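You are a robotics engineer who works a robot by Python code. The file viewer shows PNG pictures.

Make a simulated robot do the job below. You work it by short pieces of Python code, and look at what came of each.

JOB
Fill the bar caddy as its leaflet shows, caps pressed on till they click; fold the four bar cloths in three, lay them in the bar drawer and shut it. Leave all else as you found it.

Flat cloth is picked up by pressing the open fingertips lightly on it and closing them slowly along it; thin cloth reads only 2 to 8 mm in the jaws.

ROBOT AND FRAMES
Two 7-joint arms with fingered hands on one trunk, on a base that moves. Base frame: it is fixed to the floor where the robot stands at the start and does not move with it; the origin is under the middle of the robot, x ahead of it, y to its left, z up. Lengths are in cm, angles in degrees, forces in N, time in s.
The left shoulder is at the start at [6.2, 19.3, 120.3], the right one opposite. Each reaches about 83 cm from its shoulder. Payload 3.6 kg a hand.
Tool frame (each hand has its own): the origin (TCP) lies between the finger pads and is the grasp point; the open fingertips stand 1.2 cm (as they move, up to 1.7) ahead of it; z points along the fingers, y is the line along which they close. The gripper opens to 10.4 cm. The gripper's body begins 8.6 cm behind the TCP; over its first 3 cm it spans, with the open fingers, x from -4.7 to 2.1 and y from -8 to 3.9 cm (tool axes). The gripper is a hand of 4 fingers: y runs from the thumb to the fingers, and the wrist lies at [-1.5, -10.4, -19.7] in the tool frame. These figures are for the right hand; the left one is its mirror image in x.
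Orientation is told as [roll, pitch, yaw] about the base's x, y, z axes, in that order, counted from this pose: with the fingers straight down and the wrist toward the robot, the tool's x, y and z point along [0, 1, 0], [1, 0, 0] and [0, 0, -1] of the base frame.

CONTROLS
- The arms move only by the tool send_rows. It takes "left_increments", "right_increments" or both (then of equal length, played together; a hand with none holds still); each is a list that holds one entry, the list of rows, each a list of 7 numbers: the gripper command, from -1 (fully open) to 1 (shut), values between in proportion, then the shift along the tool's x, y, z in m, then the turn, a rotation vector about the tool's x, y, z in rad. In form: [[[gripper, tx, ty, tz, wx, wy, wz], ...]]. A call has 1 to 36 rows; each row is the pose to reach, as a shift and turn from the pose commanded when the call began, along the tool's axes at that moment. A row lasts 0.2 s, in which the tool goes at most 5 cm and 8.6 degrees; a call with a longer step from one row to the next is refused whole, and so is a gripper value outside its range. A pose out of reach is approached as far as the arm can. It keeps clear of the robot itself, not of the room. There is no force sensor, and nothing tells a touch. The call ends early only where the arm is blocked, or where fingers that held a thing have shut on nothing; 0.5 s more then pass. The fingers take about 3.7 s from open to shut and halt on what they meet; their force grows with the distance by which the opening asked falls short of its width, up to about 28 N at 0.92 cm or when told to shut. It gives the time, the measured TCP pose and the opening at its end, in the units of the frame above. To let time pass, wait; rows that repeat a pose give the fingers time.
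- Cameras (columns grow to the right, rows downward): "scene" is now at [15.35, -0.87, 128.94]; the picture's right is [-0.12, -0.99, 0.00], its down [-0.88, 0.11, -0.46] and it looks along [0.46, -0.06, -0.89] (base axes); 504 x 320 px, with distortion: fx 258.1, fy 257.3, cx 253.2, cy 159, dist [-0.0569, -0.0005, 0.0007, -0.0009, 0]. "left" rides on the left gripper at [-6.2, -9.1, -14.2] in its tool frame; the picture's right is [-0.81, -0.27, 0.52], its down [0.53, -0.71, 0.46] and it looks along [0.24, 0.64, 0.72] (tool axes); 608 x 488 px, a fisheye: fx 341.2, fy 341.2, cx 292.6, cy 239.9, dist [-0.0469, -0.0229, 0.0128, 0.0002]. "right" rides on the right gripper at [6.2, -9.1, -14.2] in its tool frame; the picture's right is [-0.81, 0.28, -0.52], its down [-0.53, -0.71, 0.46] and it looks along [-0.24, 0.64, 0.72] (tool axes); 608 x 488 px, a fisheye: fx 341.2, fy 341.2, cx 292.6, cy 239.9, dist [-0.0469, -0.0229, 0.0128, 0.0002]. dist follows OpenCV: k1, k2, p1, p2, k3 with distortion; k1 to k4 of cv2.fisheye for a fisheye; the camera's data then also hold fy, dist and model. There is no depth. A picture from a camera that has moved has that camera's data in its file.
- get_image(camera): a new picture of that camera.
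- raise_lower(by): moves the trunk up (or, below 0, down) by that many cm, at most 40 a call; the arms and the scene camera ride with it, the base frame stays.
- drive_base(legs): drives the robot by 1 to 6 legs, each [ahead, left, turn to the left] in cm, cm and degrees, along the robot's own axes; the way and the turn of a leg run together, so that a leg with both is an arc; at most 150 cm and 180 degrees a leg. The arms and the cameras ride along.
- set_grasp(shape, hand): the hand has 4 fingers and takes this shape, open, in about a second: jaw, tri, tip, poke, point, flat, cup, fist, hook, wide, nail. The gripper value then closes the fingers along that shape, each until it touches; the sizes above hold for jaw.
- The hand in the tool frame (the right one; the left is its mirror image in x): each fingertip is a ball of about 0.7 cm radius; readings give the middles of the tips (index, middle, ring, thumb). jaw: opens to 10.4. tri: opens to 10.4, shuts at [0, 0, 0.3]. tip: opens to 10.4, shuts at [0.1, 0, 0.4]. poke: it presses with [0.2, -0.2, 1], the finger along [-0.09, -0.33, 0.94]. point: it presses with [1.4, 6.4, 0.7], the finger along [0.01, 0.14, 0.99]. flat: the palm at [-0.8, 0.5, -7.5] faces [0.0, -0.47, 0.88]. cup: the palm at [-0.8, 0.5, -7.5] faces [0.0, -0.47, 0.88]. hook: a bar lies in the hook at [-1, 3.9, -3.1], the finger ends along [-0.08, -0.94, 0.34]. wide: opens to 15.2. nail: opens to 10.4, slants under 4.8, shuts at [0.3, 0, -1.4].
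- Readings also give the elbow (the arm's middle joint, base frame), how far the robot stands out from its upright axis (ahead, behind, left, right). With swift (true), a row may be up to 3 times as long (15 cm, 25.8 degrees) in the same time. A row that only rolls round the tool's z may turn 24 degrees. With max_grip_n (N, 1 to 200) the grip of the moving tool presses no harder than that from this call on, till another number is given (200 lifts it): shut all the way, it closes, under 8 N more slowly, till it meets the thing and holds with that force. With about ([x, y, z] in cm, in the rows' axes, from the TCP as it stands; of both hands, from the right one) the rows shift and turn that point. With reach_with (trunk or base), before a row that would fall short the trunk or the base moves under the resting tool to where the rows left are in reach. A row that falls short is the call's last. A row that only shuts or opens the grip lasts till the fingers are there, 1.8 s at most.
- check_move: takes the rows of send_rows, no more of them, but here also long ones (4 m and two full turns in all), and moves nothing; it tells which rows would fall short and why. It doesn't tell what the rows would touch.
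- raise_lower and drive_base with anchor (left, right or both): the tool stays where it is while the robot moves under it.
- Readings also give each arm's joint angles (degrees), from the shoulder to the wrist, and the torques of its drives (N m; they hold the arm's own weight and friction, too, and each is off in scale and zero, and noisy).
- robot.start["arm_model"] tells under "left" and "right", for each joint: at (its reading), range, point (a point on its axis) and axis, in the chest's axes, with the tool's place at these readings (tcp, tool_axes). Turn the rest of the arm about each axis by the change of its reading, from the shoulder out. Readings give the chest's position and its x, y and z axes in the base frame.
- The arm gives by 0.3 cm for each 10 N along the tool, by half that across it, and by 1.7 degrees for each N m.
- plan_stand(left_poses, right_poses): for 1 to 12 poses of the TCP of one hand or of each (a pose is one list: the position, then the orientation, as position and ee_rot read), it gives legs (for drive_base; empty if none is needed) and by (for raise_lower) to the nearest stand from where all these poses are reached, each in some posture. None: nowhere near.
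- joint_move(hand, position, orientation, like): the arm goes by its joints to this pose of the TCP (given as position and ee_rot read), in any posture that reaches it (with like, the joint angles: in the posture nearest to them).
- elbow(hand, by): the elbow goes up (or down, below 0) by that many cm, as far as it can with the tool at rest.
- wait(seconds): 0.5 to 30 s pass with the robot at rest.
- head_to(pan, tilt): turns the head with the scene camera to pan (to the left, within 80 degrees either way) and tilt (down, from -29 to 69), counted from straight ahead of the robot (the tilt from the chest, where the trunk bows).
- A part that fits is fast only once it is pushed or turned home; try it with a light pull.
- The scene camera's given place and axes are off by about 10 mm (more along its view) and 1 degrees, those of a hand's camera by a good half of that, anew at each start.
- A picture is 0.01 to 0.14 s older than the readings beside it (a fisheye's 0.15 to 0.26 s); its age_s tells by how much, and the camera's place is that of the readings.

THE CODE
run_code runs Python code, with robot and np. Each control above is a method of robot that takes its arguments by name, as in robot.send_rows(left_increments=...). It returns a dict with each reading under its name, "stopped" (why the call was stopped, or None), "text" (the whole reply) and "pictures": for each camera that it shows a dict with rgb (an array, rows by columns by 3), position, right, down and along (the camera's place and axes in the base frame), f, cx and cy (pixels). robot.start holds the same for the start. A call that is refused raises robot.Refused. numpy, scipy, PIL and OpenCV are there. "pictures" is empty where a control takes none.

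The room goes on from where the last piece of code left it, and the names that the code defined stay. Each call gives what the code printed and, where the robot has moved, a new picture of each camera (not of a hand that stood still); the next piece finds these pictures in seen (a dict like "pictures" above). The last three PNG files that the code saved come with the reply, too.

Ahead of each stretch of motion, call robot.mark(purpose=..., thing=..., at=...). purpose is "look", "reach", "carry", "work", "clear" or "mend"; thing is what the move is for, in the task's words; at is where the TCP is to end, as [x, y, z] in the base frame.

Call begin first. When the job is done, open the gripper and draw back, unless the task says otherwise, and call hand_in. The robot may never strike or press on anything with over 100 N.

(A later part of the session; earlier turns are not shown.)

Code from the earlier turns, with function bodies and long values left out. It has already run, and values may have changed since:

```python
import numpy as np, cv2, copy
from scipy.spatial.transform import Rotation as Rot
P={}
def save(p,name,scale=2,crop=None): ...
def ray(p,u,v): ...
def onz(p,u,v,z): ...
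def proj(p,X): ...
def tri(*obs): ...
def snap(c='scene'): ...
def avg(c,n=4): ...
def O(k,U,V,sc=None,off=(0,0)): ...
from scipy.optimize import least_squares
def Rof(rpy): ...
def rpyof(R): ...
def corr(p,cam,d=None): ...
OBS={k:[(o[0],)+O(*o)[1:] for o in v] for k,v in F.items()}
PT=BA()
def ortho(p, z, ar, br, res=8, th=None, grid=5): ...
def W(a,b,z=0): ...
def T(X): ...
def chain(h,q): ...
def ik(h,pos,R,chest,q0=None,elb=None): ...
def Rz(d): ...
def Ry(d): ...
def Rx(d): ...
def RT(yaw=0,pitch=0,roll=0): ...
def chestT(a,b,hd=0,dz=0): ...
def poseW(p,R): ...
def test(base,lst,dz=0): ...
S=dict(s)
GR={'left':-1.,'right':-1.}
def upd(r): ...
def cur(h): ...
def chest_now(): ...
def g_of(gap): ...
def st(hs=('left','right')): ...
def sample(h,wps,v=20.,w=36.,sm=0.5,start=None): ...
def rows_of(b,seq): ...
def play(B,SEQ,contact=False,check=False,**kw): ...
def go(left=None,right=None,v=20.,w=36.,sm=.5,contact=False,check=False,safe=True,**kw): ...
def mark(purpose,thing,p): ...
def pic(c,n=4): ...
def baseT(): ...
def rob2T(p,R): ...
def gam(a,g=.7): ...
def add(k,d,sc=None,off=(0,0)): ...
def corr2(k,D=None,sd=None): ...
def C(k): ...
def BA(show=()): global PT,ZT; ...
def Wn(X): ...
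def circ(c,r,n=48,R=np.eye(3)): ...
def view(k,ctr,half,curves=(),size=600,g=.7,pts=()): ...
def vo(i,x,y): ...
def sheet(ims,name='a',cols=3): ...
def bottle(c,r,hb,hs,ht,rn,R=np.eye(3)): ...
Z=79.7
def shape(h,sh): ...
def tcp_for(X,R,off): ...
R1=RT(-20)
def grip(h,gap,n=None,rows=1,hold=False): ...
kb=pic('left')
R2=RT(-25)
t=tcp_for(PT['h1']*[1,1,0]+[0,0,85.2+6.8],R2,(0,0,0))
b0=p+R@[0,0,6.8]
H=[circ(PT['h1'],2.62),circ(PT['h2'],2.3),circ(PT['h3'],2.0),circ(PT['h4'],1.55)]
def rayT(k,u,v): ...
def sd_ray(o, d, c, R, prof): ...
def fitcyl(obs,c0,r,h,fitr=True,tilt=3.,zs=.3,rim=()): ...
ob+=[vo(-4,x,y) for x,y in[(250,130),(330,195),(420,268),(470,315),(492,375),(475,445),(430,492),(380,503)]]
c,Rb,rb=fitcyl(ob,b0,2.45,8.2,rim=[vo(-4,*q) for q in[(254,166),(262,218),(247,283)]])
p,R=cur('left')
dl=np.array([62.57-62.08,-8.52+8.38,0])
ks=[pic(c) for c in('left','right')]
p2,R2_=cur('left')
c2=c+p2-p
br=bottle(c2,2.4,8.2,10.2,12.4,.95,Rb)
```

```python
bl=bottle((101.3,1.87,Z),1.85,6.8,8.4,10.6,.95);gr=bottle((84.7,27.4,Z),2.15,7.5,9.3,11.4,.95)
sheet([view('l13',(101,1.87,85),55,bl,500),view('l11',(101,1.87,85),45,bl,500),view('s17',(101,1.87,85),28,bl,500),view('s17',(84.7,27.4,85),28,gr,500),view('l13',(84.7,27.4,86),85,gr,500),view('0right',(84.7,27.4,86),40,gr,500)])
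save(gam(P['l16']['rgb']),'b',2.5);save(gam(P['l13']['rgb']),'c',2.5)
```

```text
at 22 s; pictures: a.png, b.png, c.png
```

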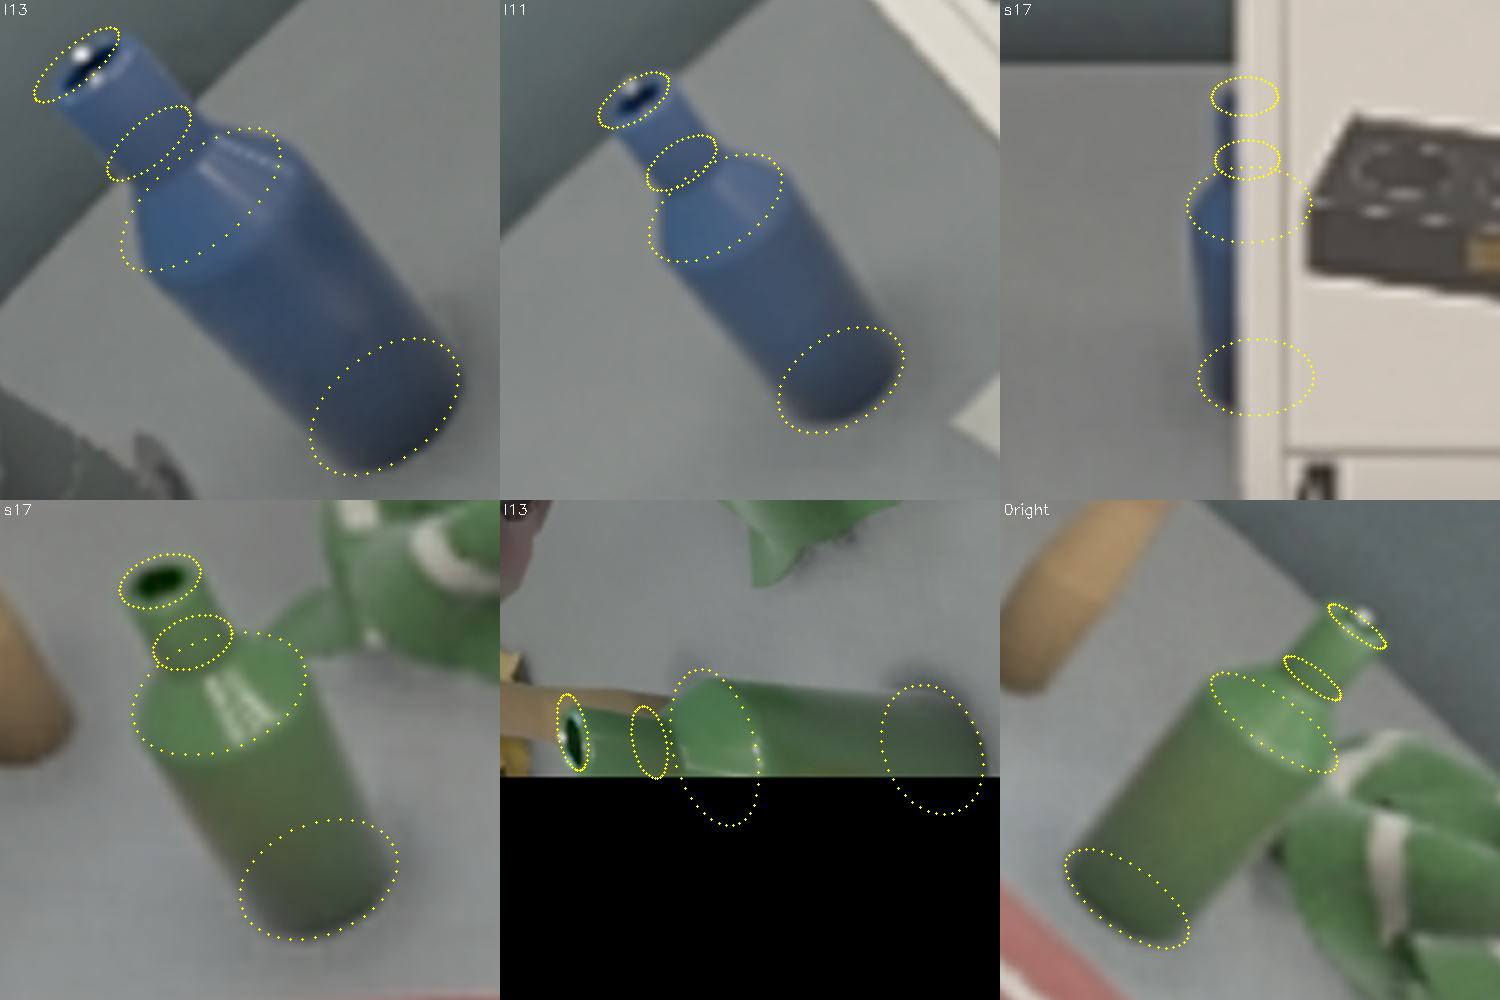

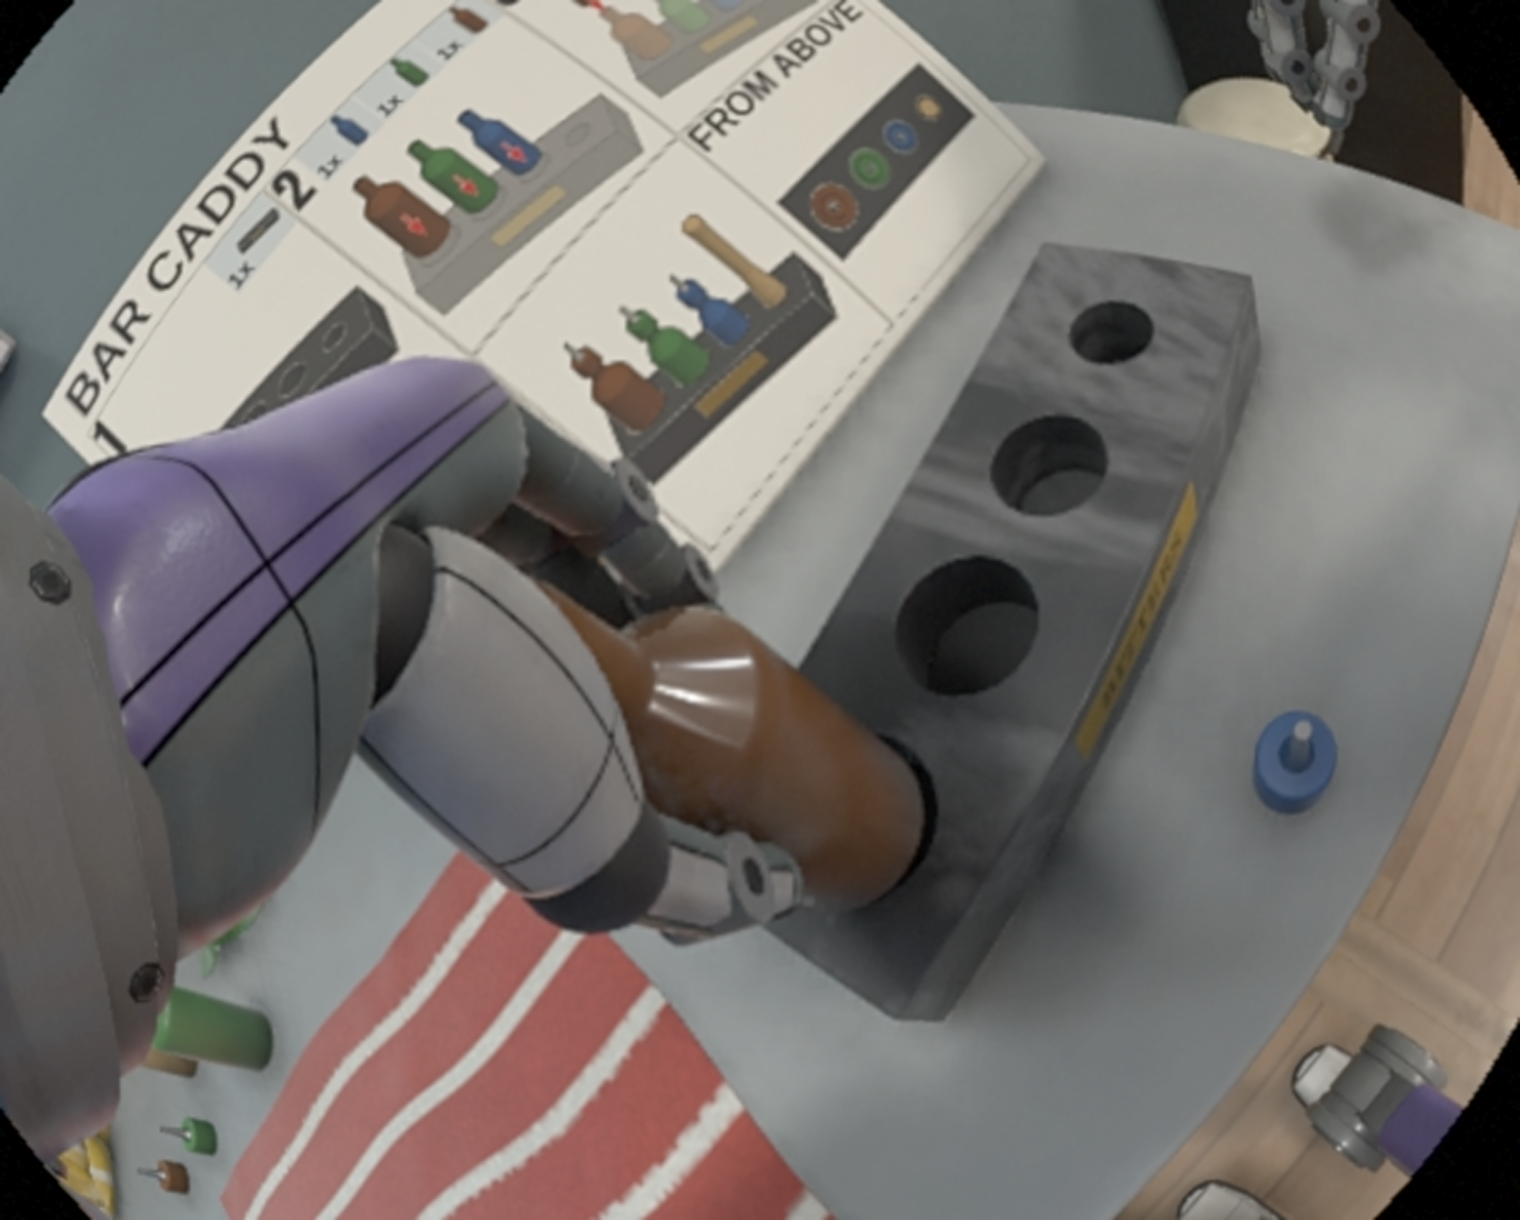

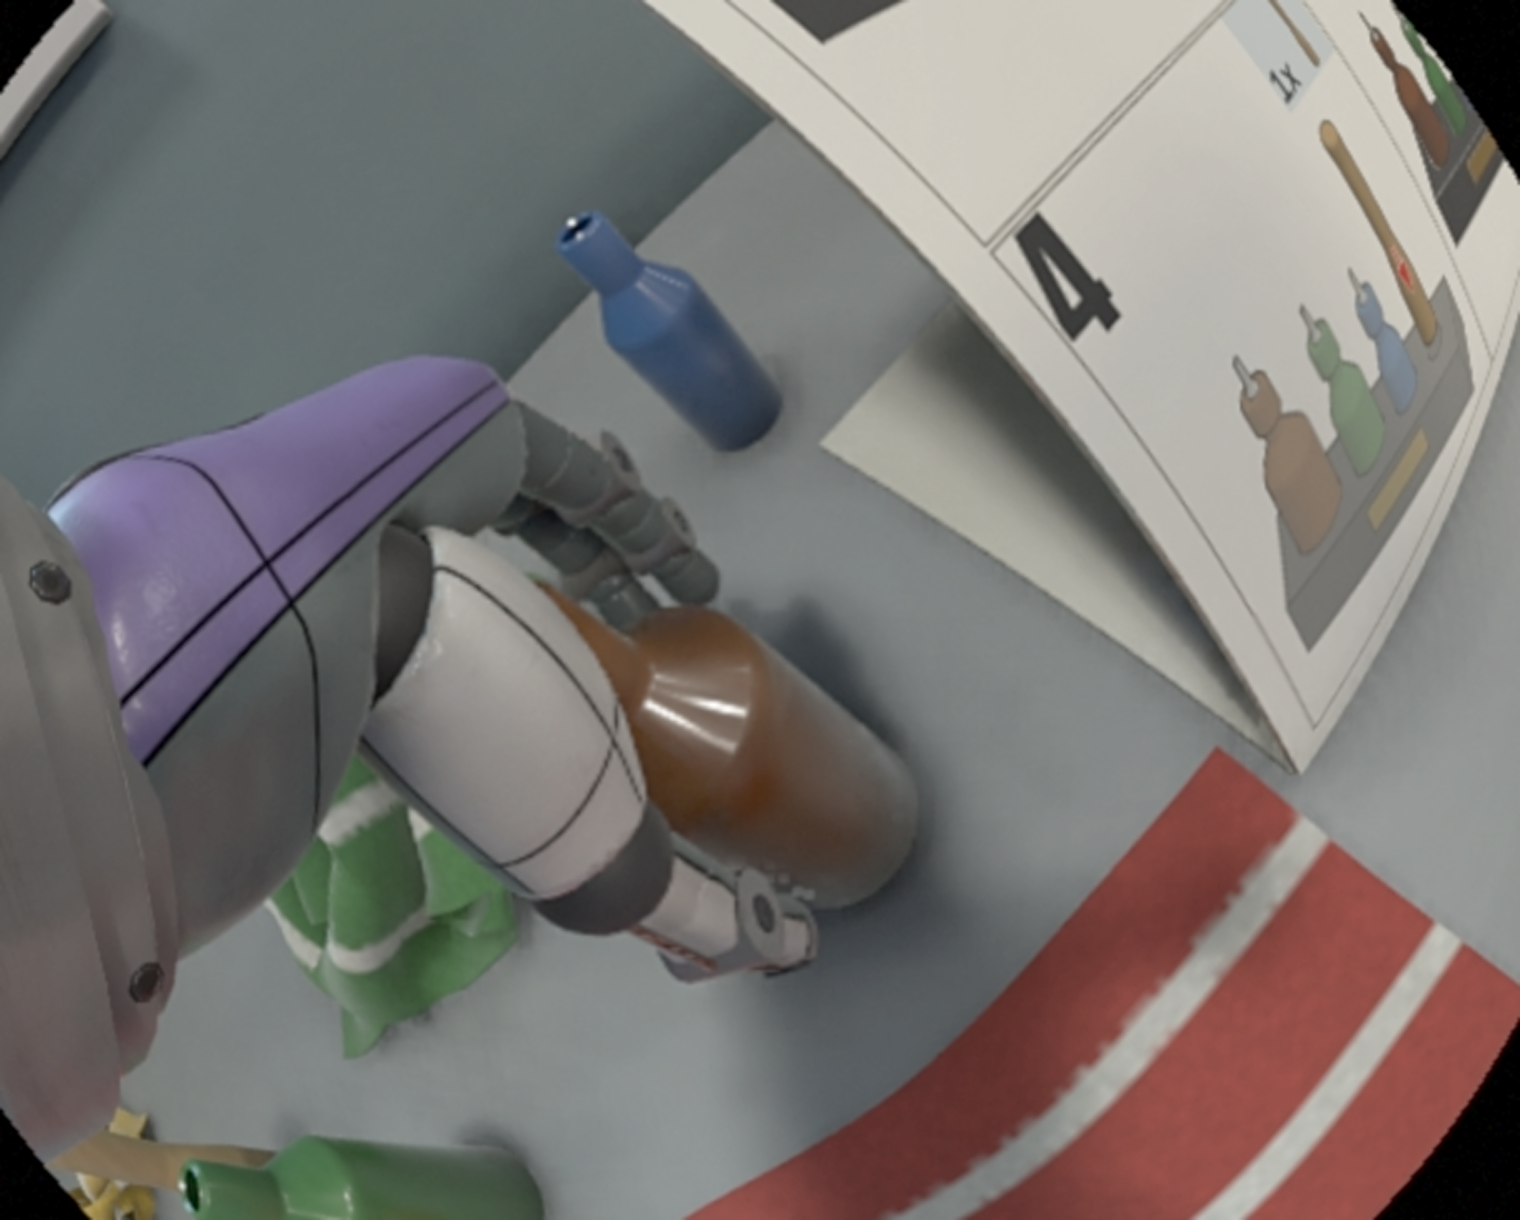

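```python
for n,q in {'blbot top':vo(-6,88,65),'grbot top':vo(-2,73,240)}.items(): OBS[n].append(q)
OBS['grbot top'].append(vo(-3,159,82))
add('l13',{'leaf BL':(1299,772),'redFR':(1217,747),'rr5':(1314,825),'rr4':(1447,934)})
add('l16',{'h2':(968,626),'h3':(1050,465),'h4':(1112,332),'cFR':(1044,243),'caddy NR top':(1252,277),'cNL':(900,1020),'blcap tip':(1303,727),'leaf BR':(1047,159),'leaf TL':(42,414),'lx1':(475,353),'lx2':(677,137),'grcap tip':(163,1131),'brcap tip':(139,1174),'redFL':(220,1199)})
BA(['h1','h2','h3','h4','grbot top','blbot top','brcap tip','grcap tip','blcap tip','leaf TL','leaf BL'])
print(T(onz(*O(C('l13'),820,443),79.8)))
# rough hand model in the (left) tool frame: spheres
def hand_sph(h,gap=6):
    m=-1 if h=='left' else 1;y=gap/2+.7
    L=[((.6,y,.3),.8),((-1.1,y,.3),.8),((.6,y+1,-3),1.1),((-1.1,y+1,-3),1.1),((.7,3,-7.5),1.8),((-3,3,-7.5),1.8),((0,-y,.3),.8),((0,-y-.5,-3),1.3),((0,-4.8,-8),2.2),((-1.2,-1,-10),3.6),((-1.2,-5,-12.5),3.8),((-1.5,-7.5,-16),4),((1.5,-10.4,-19.7),4.5),((-3.5,-10.4,-19.7),4.5),((6.2,-9.1,-14.2),2.2)]
    return [(np.array(c)*[m,1,1],r) for c,r in L]
def leaf_d(X):
    A=np.array([77.4,0,79.8]);B=np.array([92.5,0,106.4]);t=np.clip((X-A)@(B-A)/((B-A)@(B-A)),0,1);Q=A+t*(B-A);Q[1]=np.clip(X[1],-41,1.3);return np.linalg.norm(X-Q)
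def clear(h,p,R,q0=None,gap=6):
    q,e,pts=ik(h,np.array(p,float),R,chest_now(),q0 if q0 is not None else S[h+'_joint angles'])
    sp=[(p+R@c,r) for c,r in hand_sph(h,gap)]+[(pts[3]+t*(pts[5]-pts[3]),r) for t,r in((0,5),(.3,5),(.55,6.8),(.8,5.5))]
    d=[leaf_d(c)-r for c,r in sp];dg=[np.linalg.norm(c-[84.7,27.4,np.clip(c[2],80,89)])-2.2-r for c,r in sp]
    return f'err {e:.1f} q {q.round(0)} leaf {min(d):.1f}({np.argmin(d)}) green {min(dg):.1f} lowest {min(c[2]-r for c,r in sp):.1f}'
for y,pi,ro in[(-90,0,35),(-90,0,45),(-100,0,45),(-110,0,50),(-110,0,60),(0,0,-35),(0,0,-50),(15,0,-50),(25,0,-60),(-30,-25,0)]:
    print(y,pi,ro,clear('left',np.array([101,1.75,85]),RT(y,pi,ro),[70,0,-10,50,40,-50,y]))
```

```text
big 0left brcap tip [-1.45  0.01]
  big s10 cNL [1.48 0.2 ]
  big r12 lx1 [-1.37  0.97]
scene [-0.77  0.4   2.09 -0.13 -0.68 -0.3 ] +- [0.08 0.09 0.07 0.07 0.05 0.03]
left [ 0.29  0.42 -0.2  -0.34  0.36 -0.02] +- [0.07 0.07 0.08 0.06 0.07 0.04]
right [ 0.26  0.04  0.24 -0.04  0.04 -0.63] +- [0.07 0.1  0.09 0.11 0.08 0.05]
stand 0 [-0.17  0.1   0.03]
Zflat 79.87237375586409 +- 0.11765866109590456 rms 0.7249471872492923
h1 [62.63 -8.52 84.19]
h2 [ 63.54 -15.04  84.15]
h3 [ 64.4  -20.99  84.19]
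h4 [ 65.22 -26.97  84.23]
grbot top [84.43 27.35 91.18]
blbot top [100.99   1.84  90.25]
brcap tip [83.48 46.22 83.53]
grcap tip [83.37 38.84 83.49]
blcap tip [ 53.18 -17.54  83.75]
leaf TL [ 92.42   1.33 106.29]
leaf BL [77.26  1.29 80.16]
[96.66  1.19 79.8 ]
-90 0 35 err 0.3 q [  91.   -4.   -7.   14.   50.  -51. -117.] leaf 5.0(11) green 12.6 lowest 83.6
-90 0 45 err 0.0 q [  77.   -2.  -10.   37.   50.  -50. -115.] leaf 4.5(11) green 11.0 lowest 83.6
-100 0 45 err 0.1 q [  90.   -3.   -0.   11.   56.  -52. -140.] leaf 5.6(9) green 9.2 lowest 83.6
-110 0 50 err 1.2 q [  88.   -1.    1.   15.   60.  -58. -151.] leaf 6.1(9) green 7.0 lowest 83.5
-110 0 60 err 0.7 q [  83.   -1.    2.   18.   68.  -58. -163.] leaf 6.0(9) green 4.5 lowest 83.5
0 0 -35 err 0.4 q [ 89.  -2. -11.  14.  48. -40.  -5.] leaf 2.1(14) green 9.7 lowest 83.3
0 0 -50 err 1.5 q [ 83.   0.   0.  20.  58. -43. -13.] leaf 5.8(14) green 5.1 lowest 83.2
15 0 -50 err 0.0 q [ 73.  -1.  -5.  38.  43. -37.  15.] leaf 2.9(14) green 6.5 lowest 83.2
25 0 -60 err 0.0 q [ 65.  -2.  -4.  46.  42. -27.  25.] leaf 2.9(14) green 6.6 lowest 83.1
-30 -25 0 err 0.0 q [ 71.  -1. -11.  45.  40. -36. -39.] leaf 0.0(14) green 10.2 lowest 82.4
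at 22 s; pictures: none, as the robot has not moved
```

```python
Rb_=RT(-90,0,43);gb=tcp_for((101,1.84,89.3),Rb_,(0,0,.35));print(gb)
p,R=cur('left');p=p-[0,0,1]
way=[(p+[0,0,8],R,6.5,14),((72,3,98),RT(-50,0,15),6),((88,12,96),RT(-85,0,38),5),((98,9.5,93),Rb_,4.5),(gb+[-.3,.6,2.9],Rb_,4.5,12),(gb,Rb_,4.5,6)]
B,seq=sample('left',way,start=(p,R))
q=S['left_joint angles']
for x in seq[::2]+seq[-1:]:
    q,e,_=ik('left',x[0],x[1],chest_now(),q)
    print(x[0],clear('left',x[0],x[1],q,5))
go(left=way,check=True)
```

```text
[100.76   1.84  89.56]
[63.08 -8.54 87.96] err 0.0 q [ 56.  15. -65. 128.   9. -99.  48.] leaf 12.6(1) green 28.1 lowest 86.8
[63.08 -8.54 88.96] err 0.0 q [  57.   14.  -64.  129.   10. -101.   48.] leaf 13.1(1) green 27.8 lowest 87.9
[63.08 -8.54 90.3 ] err 0.0 q [  58.   13.  -63.  130.   11. -104.   48.] leaf 13.8(1) green 27.3 lowest 89.2
[63.08 -8.54 91.65] err 0.0 q [  59.   12.  -62.  131.   12. -106.   48.] leaf 14.4(1) green 26.9 lowest 90.3
[63.08 -8.54 92.99] err 0.0 q [  60.   11.  -61.  132.   14. -109.   48.] leaf 15.1(1) green 26.4 lowest 90.7
[63.08 -8.54 94.34] err 0.0 q [  62.   10.  -60.  132.   15. -111.   48.] leaf 15.8(1) green 26.0 lowest 91.2
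[63.68 -7.76 95.64] err 0.0 q [  64.   10.  -58.  133.   18. -112.   46.] leaf 15.9(1) green 25.4 lowest 91.9
[67.03 -3.43 96.77] err 0.0 q [  67.   19.  -52.  134.   27. -106.   33.] leaf 13.7(1) green 24.4 lowest 93.8
[71.48  1.88 97.65] err 0.0 q [ 69.  30. -46. 131.  38. -95.  15.] leaf 10.6(1) green 25.8 lowest 96.3
[76.59  5.58 97.43] err 0.0 q [ 69.  37. -44. 124.  45. -81.  -6.] leaf 6.8(1) green 19.8 lowest 96.2
[81.99  8.62 96.75] err 0.0 q [ 70.  41. -42. 113.  53. -67. -29.] leaf 4.6(1) green 14.7 lowest 95.5
[87.62 11.04 95.89] err 0.0 q [ 72.  41. -42.  99.  64. -58. -56.] leaf 4.4(2) green 12.0 lowest 94.5
[94.35 10.35 94.1 ] err 0.0 q [ 76.  32. -43.  79.  71. -54. -78.] leaf 4.1(4) green 10.7 lowest 92.7
[98.7   7.21 92.85] err 0.0 q [ 81.  22. -44.  62.  73. -51. -89.] leaf 3.7(4) green 10.6 lowest 91.4
[100.14   3.38  92.22] err 0.0 q [ 84.  16. -45.  54.  72. -48. -90.] leaf 1.8(9) green 13.2 lowest 90.8
[100.67   2.03  90.48] err 0.0 q [ 84.  12. -45.  49.  72. -46. -94.] leaf 2.4(9) green 13.0 lowest 89.0
[100.76   1.84  89.56] err 0.0 q [ 84.  11. -45.  46.  73. -45. -95.] leaf 2.9(9) green 12.7 lowest 88.1
[100.76   1.84  89.56] err 0.0 q [ 84.  11. -45.  46.  73. -45. -95.] leaf 2.9(9) green 12.7 lowest 88.1
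33 rows: every row is in reach
at 22 s; pictures: scene
```

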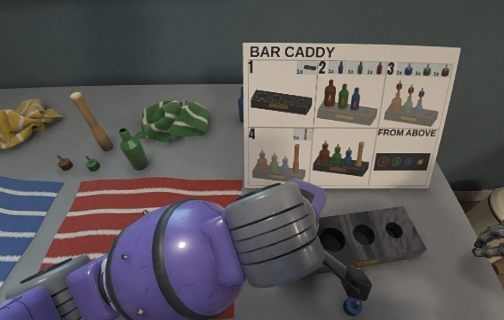

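```python
p,R=cur('left')
go(left=[(p-[0,0,.95],R,None,3)],sm=.2)
mark('clear','brown bottle',p+[0,0,7])
grip('left',6.3)
Rb_=RT(-101,0,41);gb=tcp_for((101,1.84,89.3),Rb_,(0,0,.35))
p,R=cur('left')
mark('reach','blue bottle',gb)
way=[(p+[0,0,7.7],R,6.5,14),((71,3,98),RT(-50,0,15),6),((86,14,96),RT(-88,0,36),5),((99.5,10,93),Rb_,4.2),(gb+[0,4,2.9],Rb_,4.2,12)]
B,seq=sample('left',way+[(gb+[0,.6,2.7],),(gb,)]);q=S['left_joint angles']
for x in seq[14::2]:
    q,e,_=ik('left',x[0],x[1],chest_now(),q);print(x[0],clear('left',x[0],x[1],q,5))
go(left=way)
ks=[pic(c) for c in('left','scene','right')];print(ks)
bl=bottle((101,1.84,Z),1.85,6.8,8.4,10.55,.95)
sheet([view(ks[0],(101,1.84,88),150,bl,750),view(ks[1],(92,5,95),70,bl,750)])
```

```text
3 rows: every row is in reach
["left joints allow a turn about the tool's z of: [240.0, -50.0]"]
left [63.02 -8.54 87.9 ] ypr [-25.2  -0.2   0. ] gap 3.87 q [ 56.  15. -65. 128.   9. -99.  48.] elb [50. 23. 94.]
left gap 6.28 [[-0.88, 3.81, 0.38], [0.91, 3.94, 0.4], [2.5, -0.71, -5.61], [-0.01, -4.02, 0.31]]
[87.97 13.02 95.53] err 0.0 q [ 68.  38. -32.  94.  71. -65. -72.] leaf 6.5(3) green 10.3 lowest 94.1
[95.   11.32 94.  ] err 0.0 q [ 77.  26. -33.  68.  77. -65. -96.] leaf 5.8(5) green 9.0 lowest 92.6
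[99.77  8.19 92.82] err 0.0 q [  87.   15.  -33.   42.   79.  -64. -114.] leaf 5.5(4) green 8.9 lowest 91.4
[100.74   3.54  91.33] err 0.0 q [  90.    7.  -34.   31.   78.  -59. -118.] leaf 3.6(9) green 11.3 lowest 89.9
[100.77   1.88  89.56] err 0.0 q [  91.    4.  -34.   24.   79.  -57. -122.] leaf 3.6(9) green 11.8 lowest 88.1
21 rows: every row is in reach
["left joints allow a turn about the tool's z of: [10.0, -110.0]"]
left [100.76   5.83  92.28] ypr [-100.8   -0.1   40.7] gap 4.19 q [  92.   12.  -44.   33.   89.  -59. -117.] elb [ 63.  22. 110.]
['l21', 's22', 'r23']
at 29 s; pictures: scene, left, a.png
```

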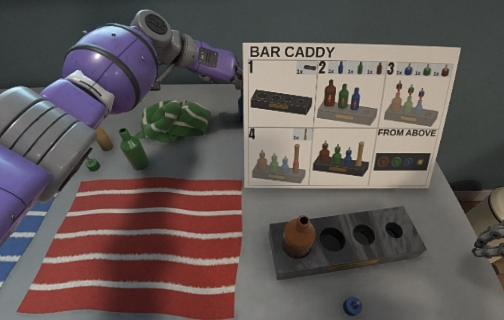

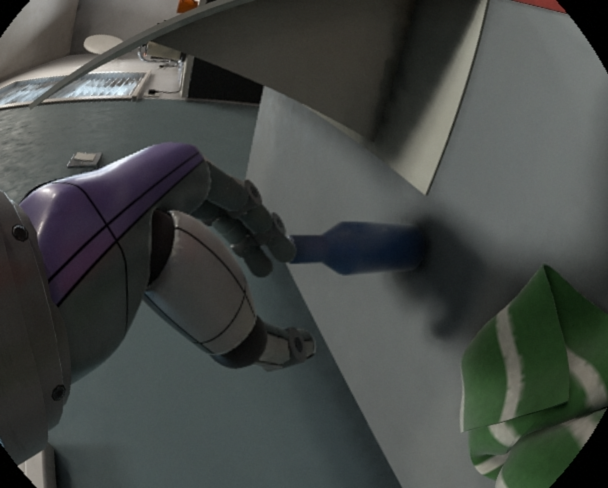

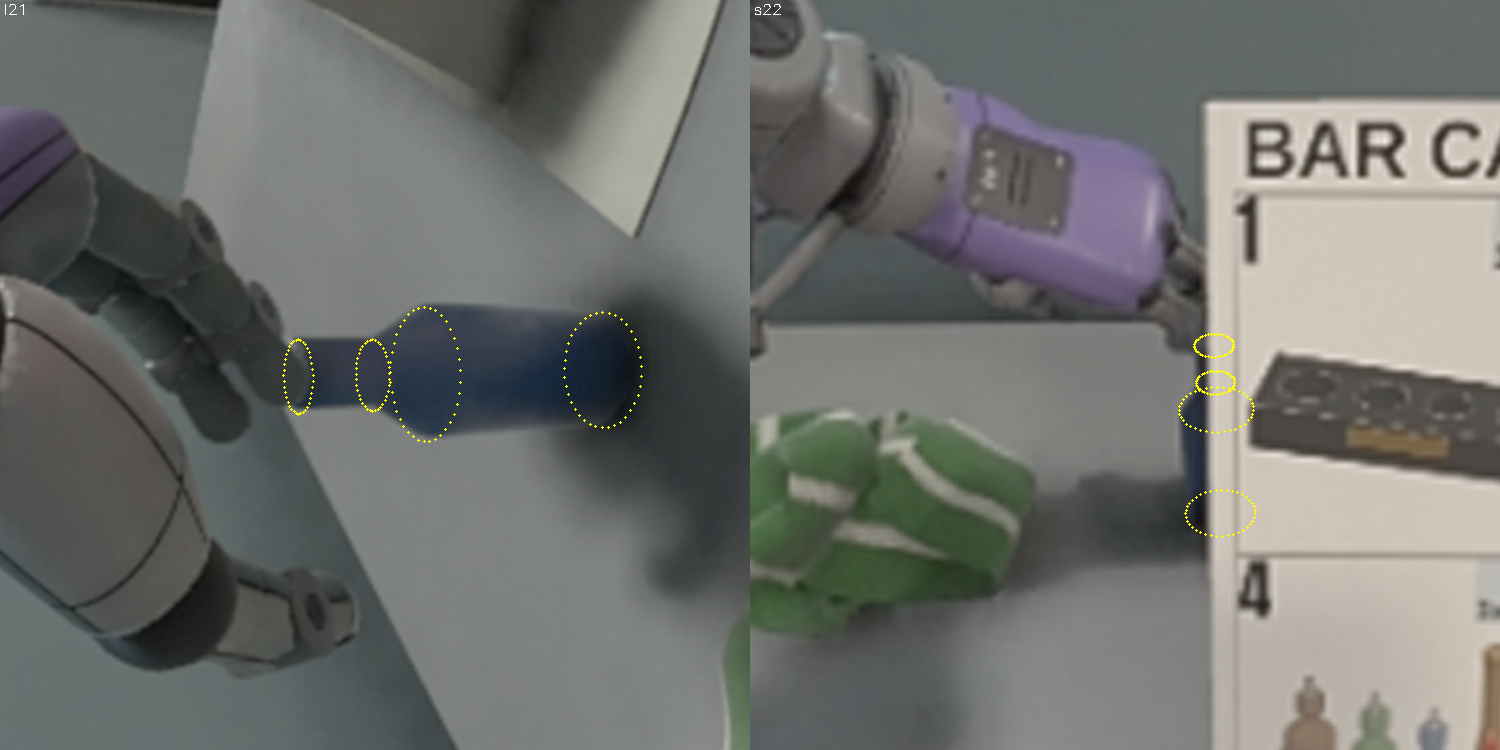

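```python
gb=tcp_for((100.93,1.84,89.3),Rb_,(0,0,.35))
go(left=[(gb+[0,.3,2.5],Rb_,4.2,8),(gb,Rb_,4.0,6)],sm=.3)
grip('left',0,15)
k=pic('left')
sheet([view(k,(101,1.84,86),150,bl,900)])
```

```text
6 rows: every row is in reach
["left joints allow a turn about the tool's z of: [0.0, -100.0]"]
left [100.73   1.87  89.62] ypr [-101.3   -0.1   41.2] gap 4.05 q [  92.    6.  -43.   25.   89.  -55. -122.] elb [ 63.  18. 110.]
left gap 1.09 [[-0.9, 1.11, 0.42], [0.79, 1.2, 0.35], [2.54, -0.71, -6.14], [0.01, -1.36, 0.28]]
at 33 s; pictures: scene, left, a.png
```

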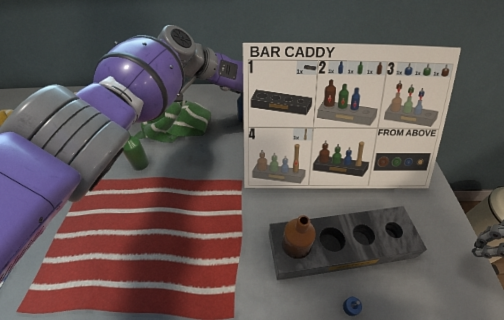

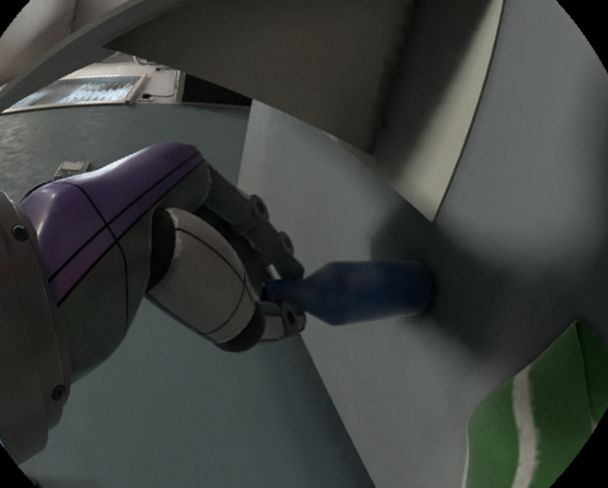

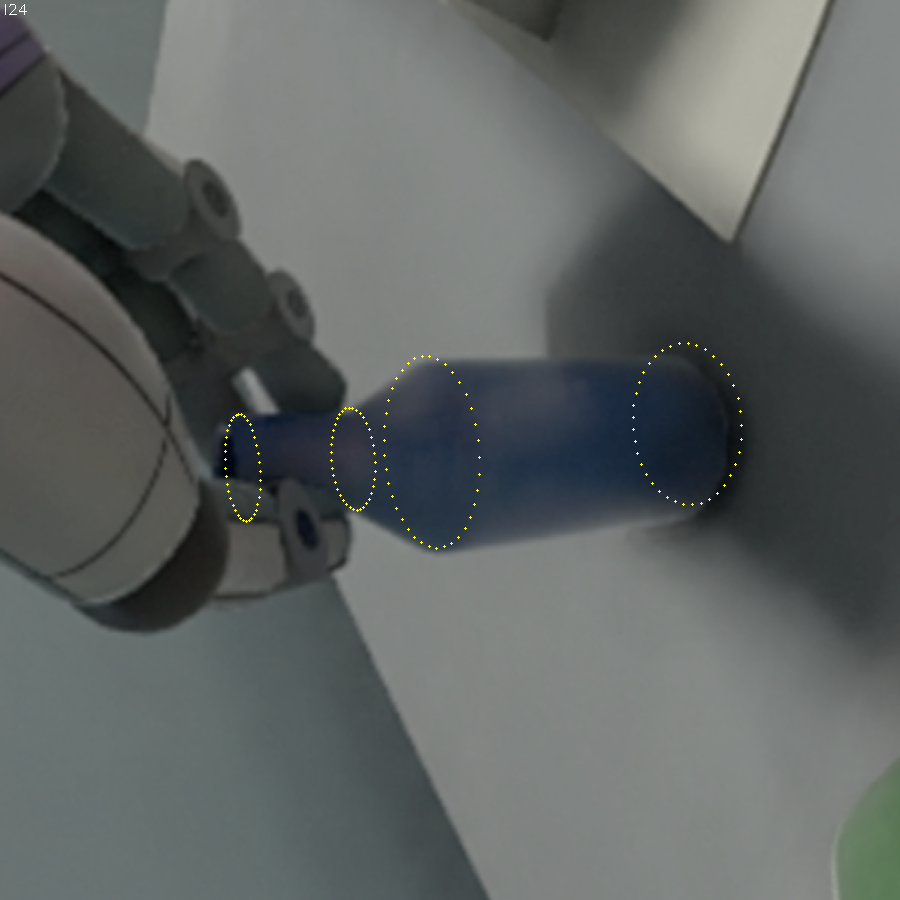

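```python
p,R=cur('left');offb=R.T@(np.array([100.93,1.84,Z])-p)
R3=RT(-95,0,41);t=tcp_for(PT['h3']*[1,1,0]+[0,0,85.2],R3,offb);print(t)
way=[(p+[0,.8,1.5],R,None,8),((100,7.5,93.5),R,None,12),((93,10,97),R),((82,7,99),R3),((73,-3,99.5),R3),((70,-15,99),R3),(t+[.5,0,2],R3),(t,R3,None,10)]
B,seq=sample('left',way);q=S['left_joint angles']
for x in seq[::2]:
    q,e,_=ik('left',x[0],x[1],chest_now(),q);print(x[0],clear('left',x[0],x[1],q,2))
go(left=way,check=True)
```

```text
[ 64.18 -21.01  95.12]
[100.7    2.03  89.93] err 0.0 q [  92.    6.  -43.   26.   89.  -55. -121.] leaf 3.5(9) green 11.7 lowest 88.5
[100.48   4.09  91.7 ] err 0.0 q [  91.   11.  -44.   34.   88.  -57. -116.] leaf 3.7(9) green 11.0 lowest 90.3
[98.39  7.61 94.1 ] err 0.0 q [  87.   21.  -44.   51.   87.  -60. -107.] leaf 3.8(4) green 9.9 lowest 92.7
[92.34  9.21 96.81] err 0.0 q [ 80.  34. -43.  79.  84. -61. -90.] leaf 4.0(5) green 12.1 lowest 95.4
[85.16  7.72 98.4 ] err 0.0 q [ 73.  42. -42. 103.  74. -59. -69.] leaf 4.2(1) green 17.0 lowest 97.0
[79.01  3.64 99.16] err 0.0 q [ 69.  41. -43. 119.  61. -63. -51.] leaf 6.9(1) green 21.8 lowest 97.7
[74.18 -2.28 99.39] err 0.0 q [ 68.  34. -47. 128.  48. -70. -38.] leaf 11.2(1) green 24.7 lowest 96.7
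[71.42 -9.31 99.24] err 0.0 q [ 69.  21. -54. 128.  36. -77. -31.] leaf 13.5(1) green 24.2 lowest 95.0
[ 68.54 -16.22  98.45] err 0.0 q [ 69.   9. -62. 124.  26. -81. -25.] leaf 15.6(1) green 24.1 lowest 93.8
[ 64.97 -20.43  96.42] err 0.0 q [ 66.   3. -69. 122.  17. -82. -21.] leaf 17.7(1) green 26.1 lowest 92.4
[ 64.18 -21.01  95.12] err 0.0 q [ 65.   2. -71. 121.  14. -81. -21.] leaf 17.7(1) green 26.6 lowest 91.8
21 rows: every row is in reach
at 33 s; pictures: scene
```

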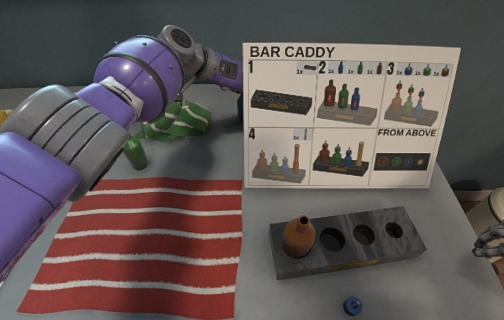

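```python
mark('carry','blue bottle',t-[0,0,4.1])
go(left=way,v=18)
ks=[pic(c) for c in('left','scene','right')];print(ks,S['left_fingertips'])
p,R=cur('left');b0=p+R@offb
H=[circ(PT['h1'],2.6),circ(PT['h2'],2.3),circ(PT['h3'],2.0),circ(PT['h4'],1.55)]
bl=bottle(b0,1.85,6.8,8.4,10.55,.95)
sheet([view(ks[0],b0+[0,0,4],130,bl+H,750),view(ks[2],b0+[0,0,4],90,bl+H,750),view(ks[1],b0+[0,0,4],50,bl+H,750)],cols=2)
```

```text
22 rows: every row is in reach
["left joints allow a turn about the tool's z of: [110.0, -90.0]"]
left [ 64.21 -21.13  94.96] ypr [-94.8   0.3  40.8] gap 1.14 q [ 70.   3. -74. 120.  16. -79. -15.] elb [56. 16. 99.]
['l25', 's26', 'r27'] [[-0.74, 1.13, 0.47], [0.82, 1.09, 0.24], [2.43, -0.5, -6.5], [0.01, -1.36, 0.28]]
at 38 s; pictures: scene, left, a.png
```

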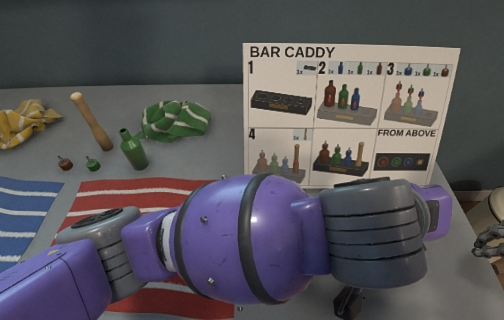

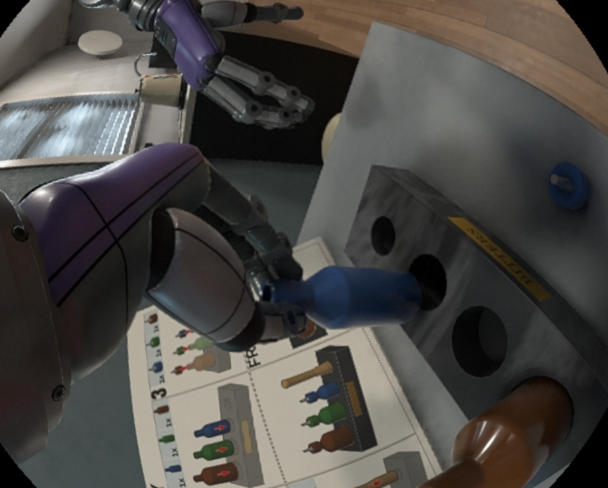

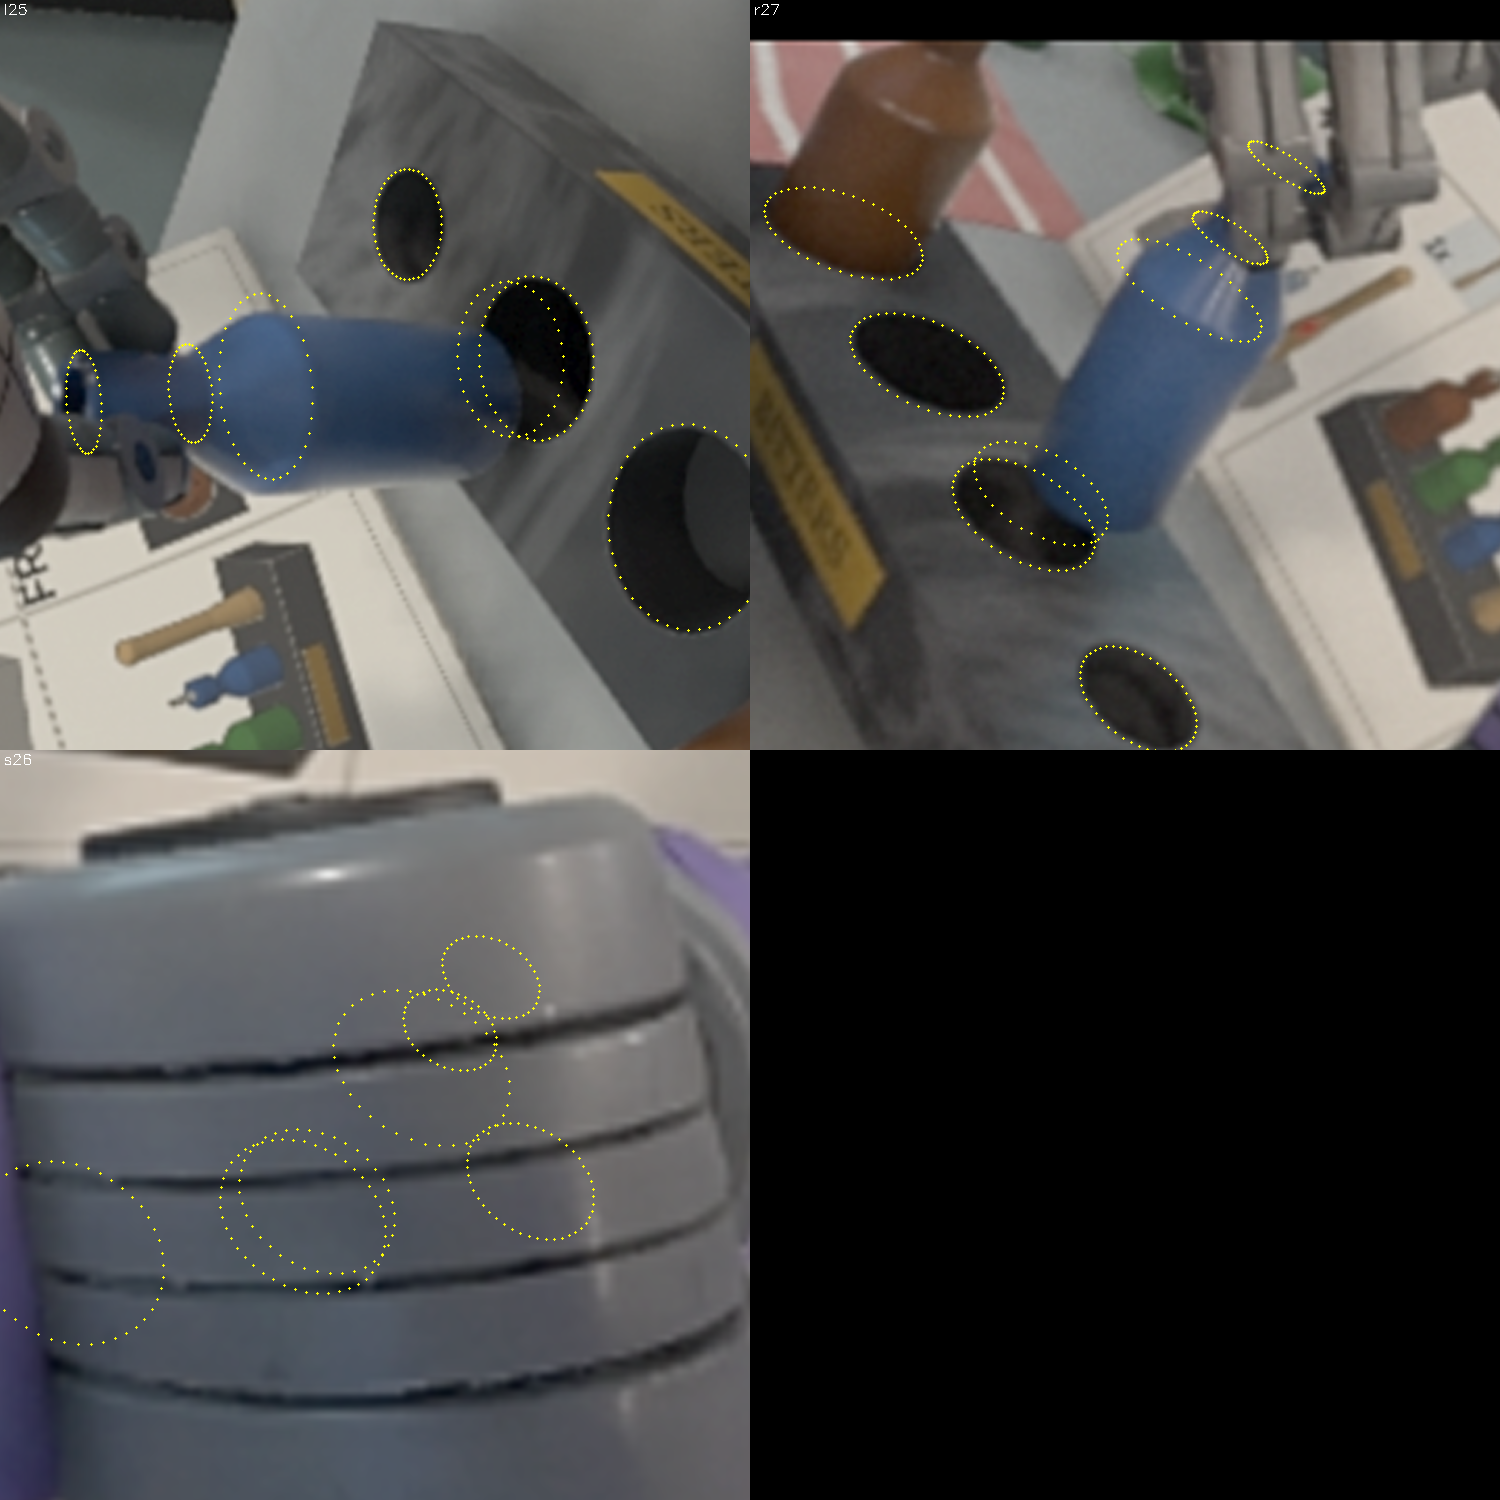

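```python
def sd_ray(o,d,c,R,prof,bev=.35):
    o=R.T@(o-c);d=R.T@d;t0=-o@d
    t=t0+np.linspace(-14,14,1400);X=o+t[:,None]*d;r=np.hypot(X[:,0],X[:,1]);z=X[:,2]
    rr,h=prof;a=r-rr+bev;b=np.maximum(-z+bev,z-h)
    return (np.where((a>0)&(b>0),np.hypot(a,b),np.maximum(a,b))).min()-bev
ob=[vo(-3,x,y) for x,y in[(290,313),(370,319),(455,327),(500,345),(522,400),(511,450),(465,483),(370,490),(280,495)]]
ob+=[vo(-2,x-750,y) for x,y in[(1130,285),(1090,352),(1045,435),(1033,480),(1055,513),(1100,531),(1143,528),(1175,488),(1225,412),(1272,340)]]
c,Rb,rb=fitcyl(ob,b0+[1.5,0,0],1.85,7.2,tilt=20,zs=.5)
print(R.T@(c-p),R.T@(c+Rb@[0,0,9.6]-p))
bl=bottle(c,rb,6.8,8.4,10.55,.95,Rb)
sheet([view(ks[0],b0+[0,0,4],130,bl+H,750),view(ks[2],b0+[0,0,4],90,bl+H,750)],cols=2)
```

```text
fit [ 65.9  -20.93  85.29   1.27  -8.51   1.8 ] +- [0.06 0.05 0.06 1.05 1.03 0.03] res [ 0.07  0.1   0.08 -0.01 -0.04 -0.    0.06  0.08  0.09 -0.17 -0.11 -0.09  0.01  0.08 -0.   -0.03 -0.07 -0.04 -0.04]
[-5.06 -0.29  8.41] [ 0.09 -0.01  0.31]
at 38 s; pictures: a.png
```

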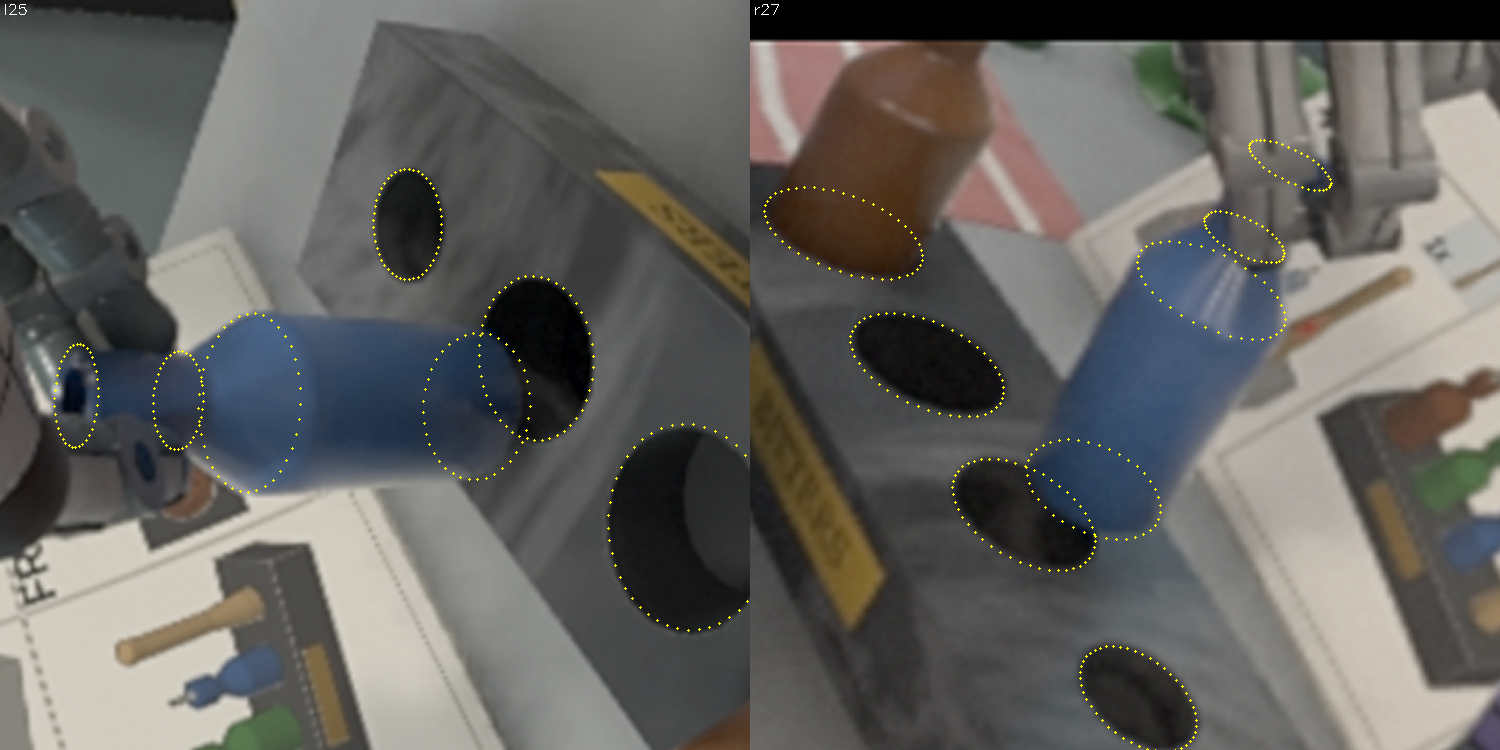

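```python
def aim(h,c,Rb,target):
    p,R=cur(h);Rn=Rb.T@R
    return np.array(target)-Rb.T@(c-p),Rn
pn,Rn=aim('left',c,Rb,[64.4,-20.99,84.7])
go(left=[(pn+[0,0,.4],Rn,None,3),(pn,Rn,None,3)],w=15,sm=.3)
ks=[pic(c) for c in('left','right')]
p2,R2=cur('left');c2=p2+R2@R.T@(c-p);Rb2=R2@R.T@Rb;print(c2)
bl=bottle(c2,rb,6.8,8.4,10.55,.95,Rb2)
sheet([view(ks[0],c2+[0,0,3],110,bl+H,750),view(ks[1],c2+[0,0,3],70,bl+H,750)],cols=2)
```

```text
6 rows: every row is in reach
["left joints allow a turn about the tool's z of: [120.0, -90.0]"]
left [ 64.23 -20.99  94.58] ypr [-94.7  -2.   32.8] gap 1.13 q [ 69.   4. -70. 118.  25. -78. -15.] elb [56. 17. 98.]
[ 64.53 -21.06  84.76]
at 39 s; pictures: scene, left, a.png
```

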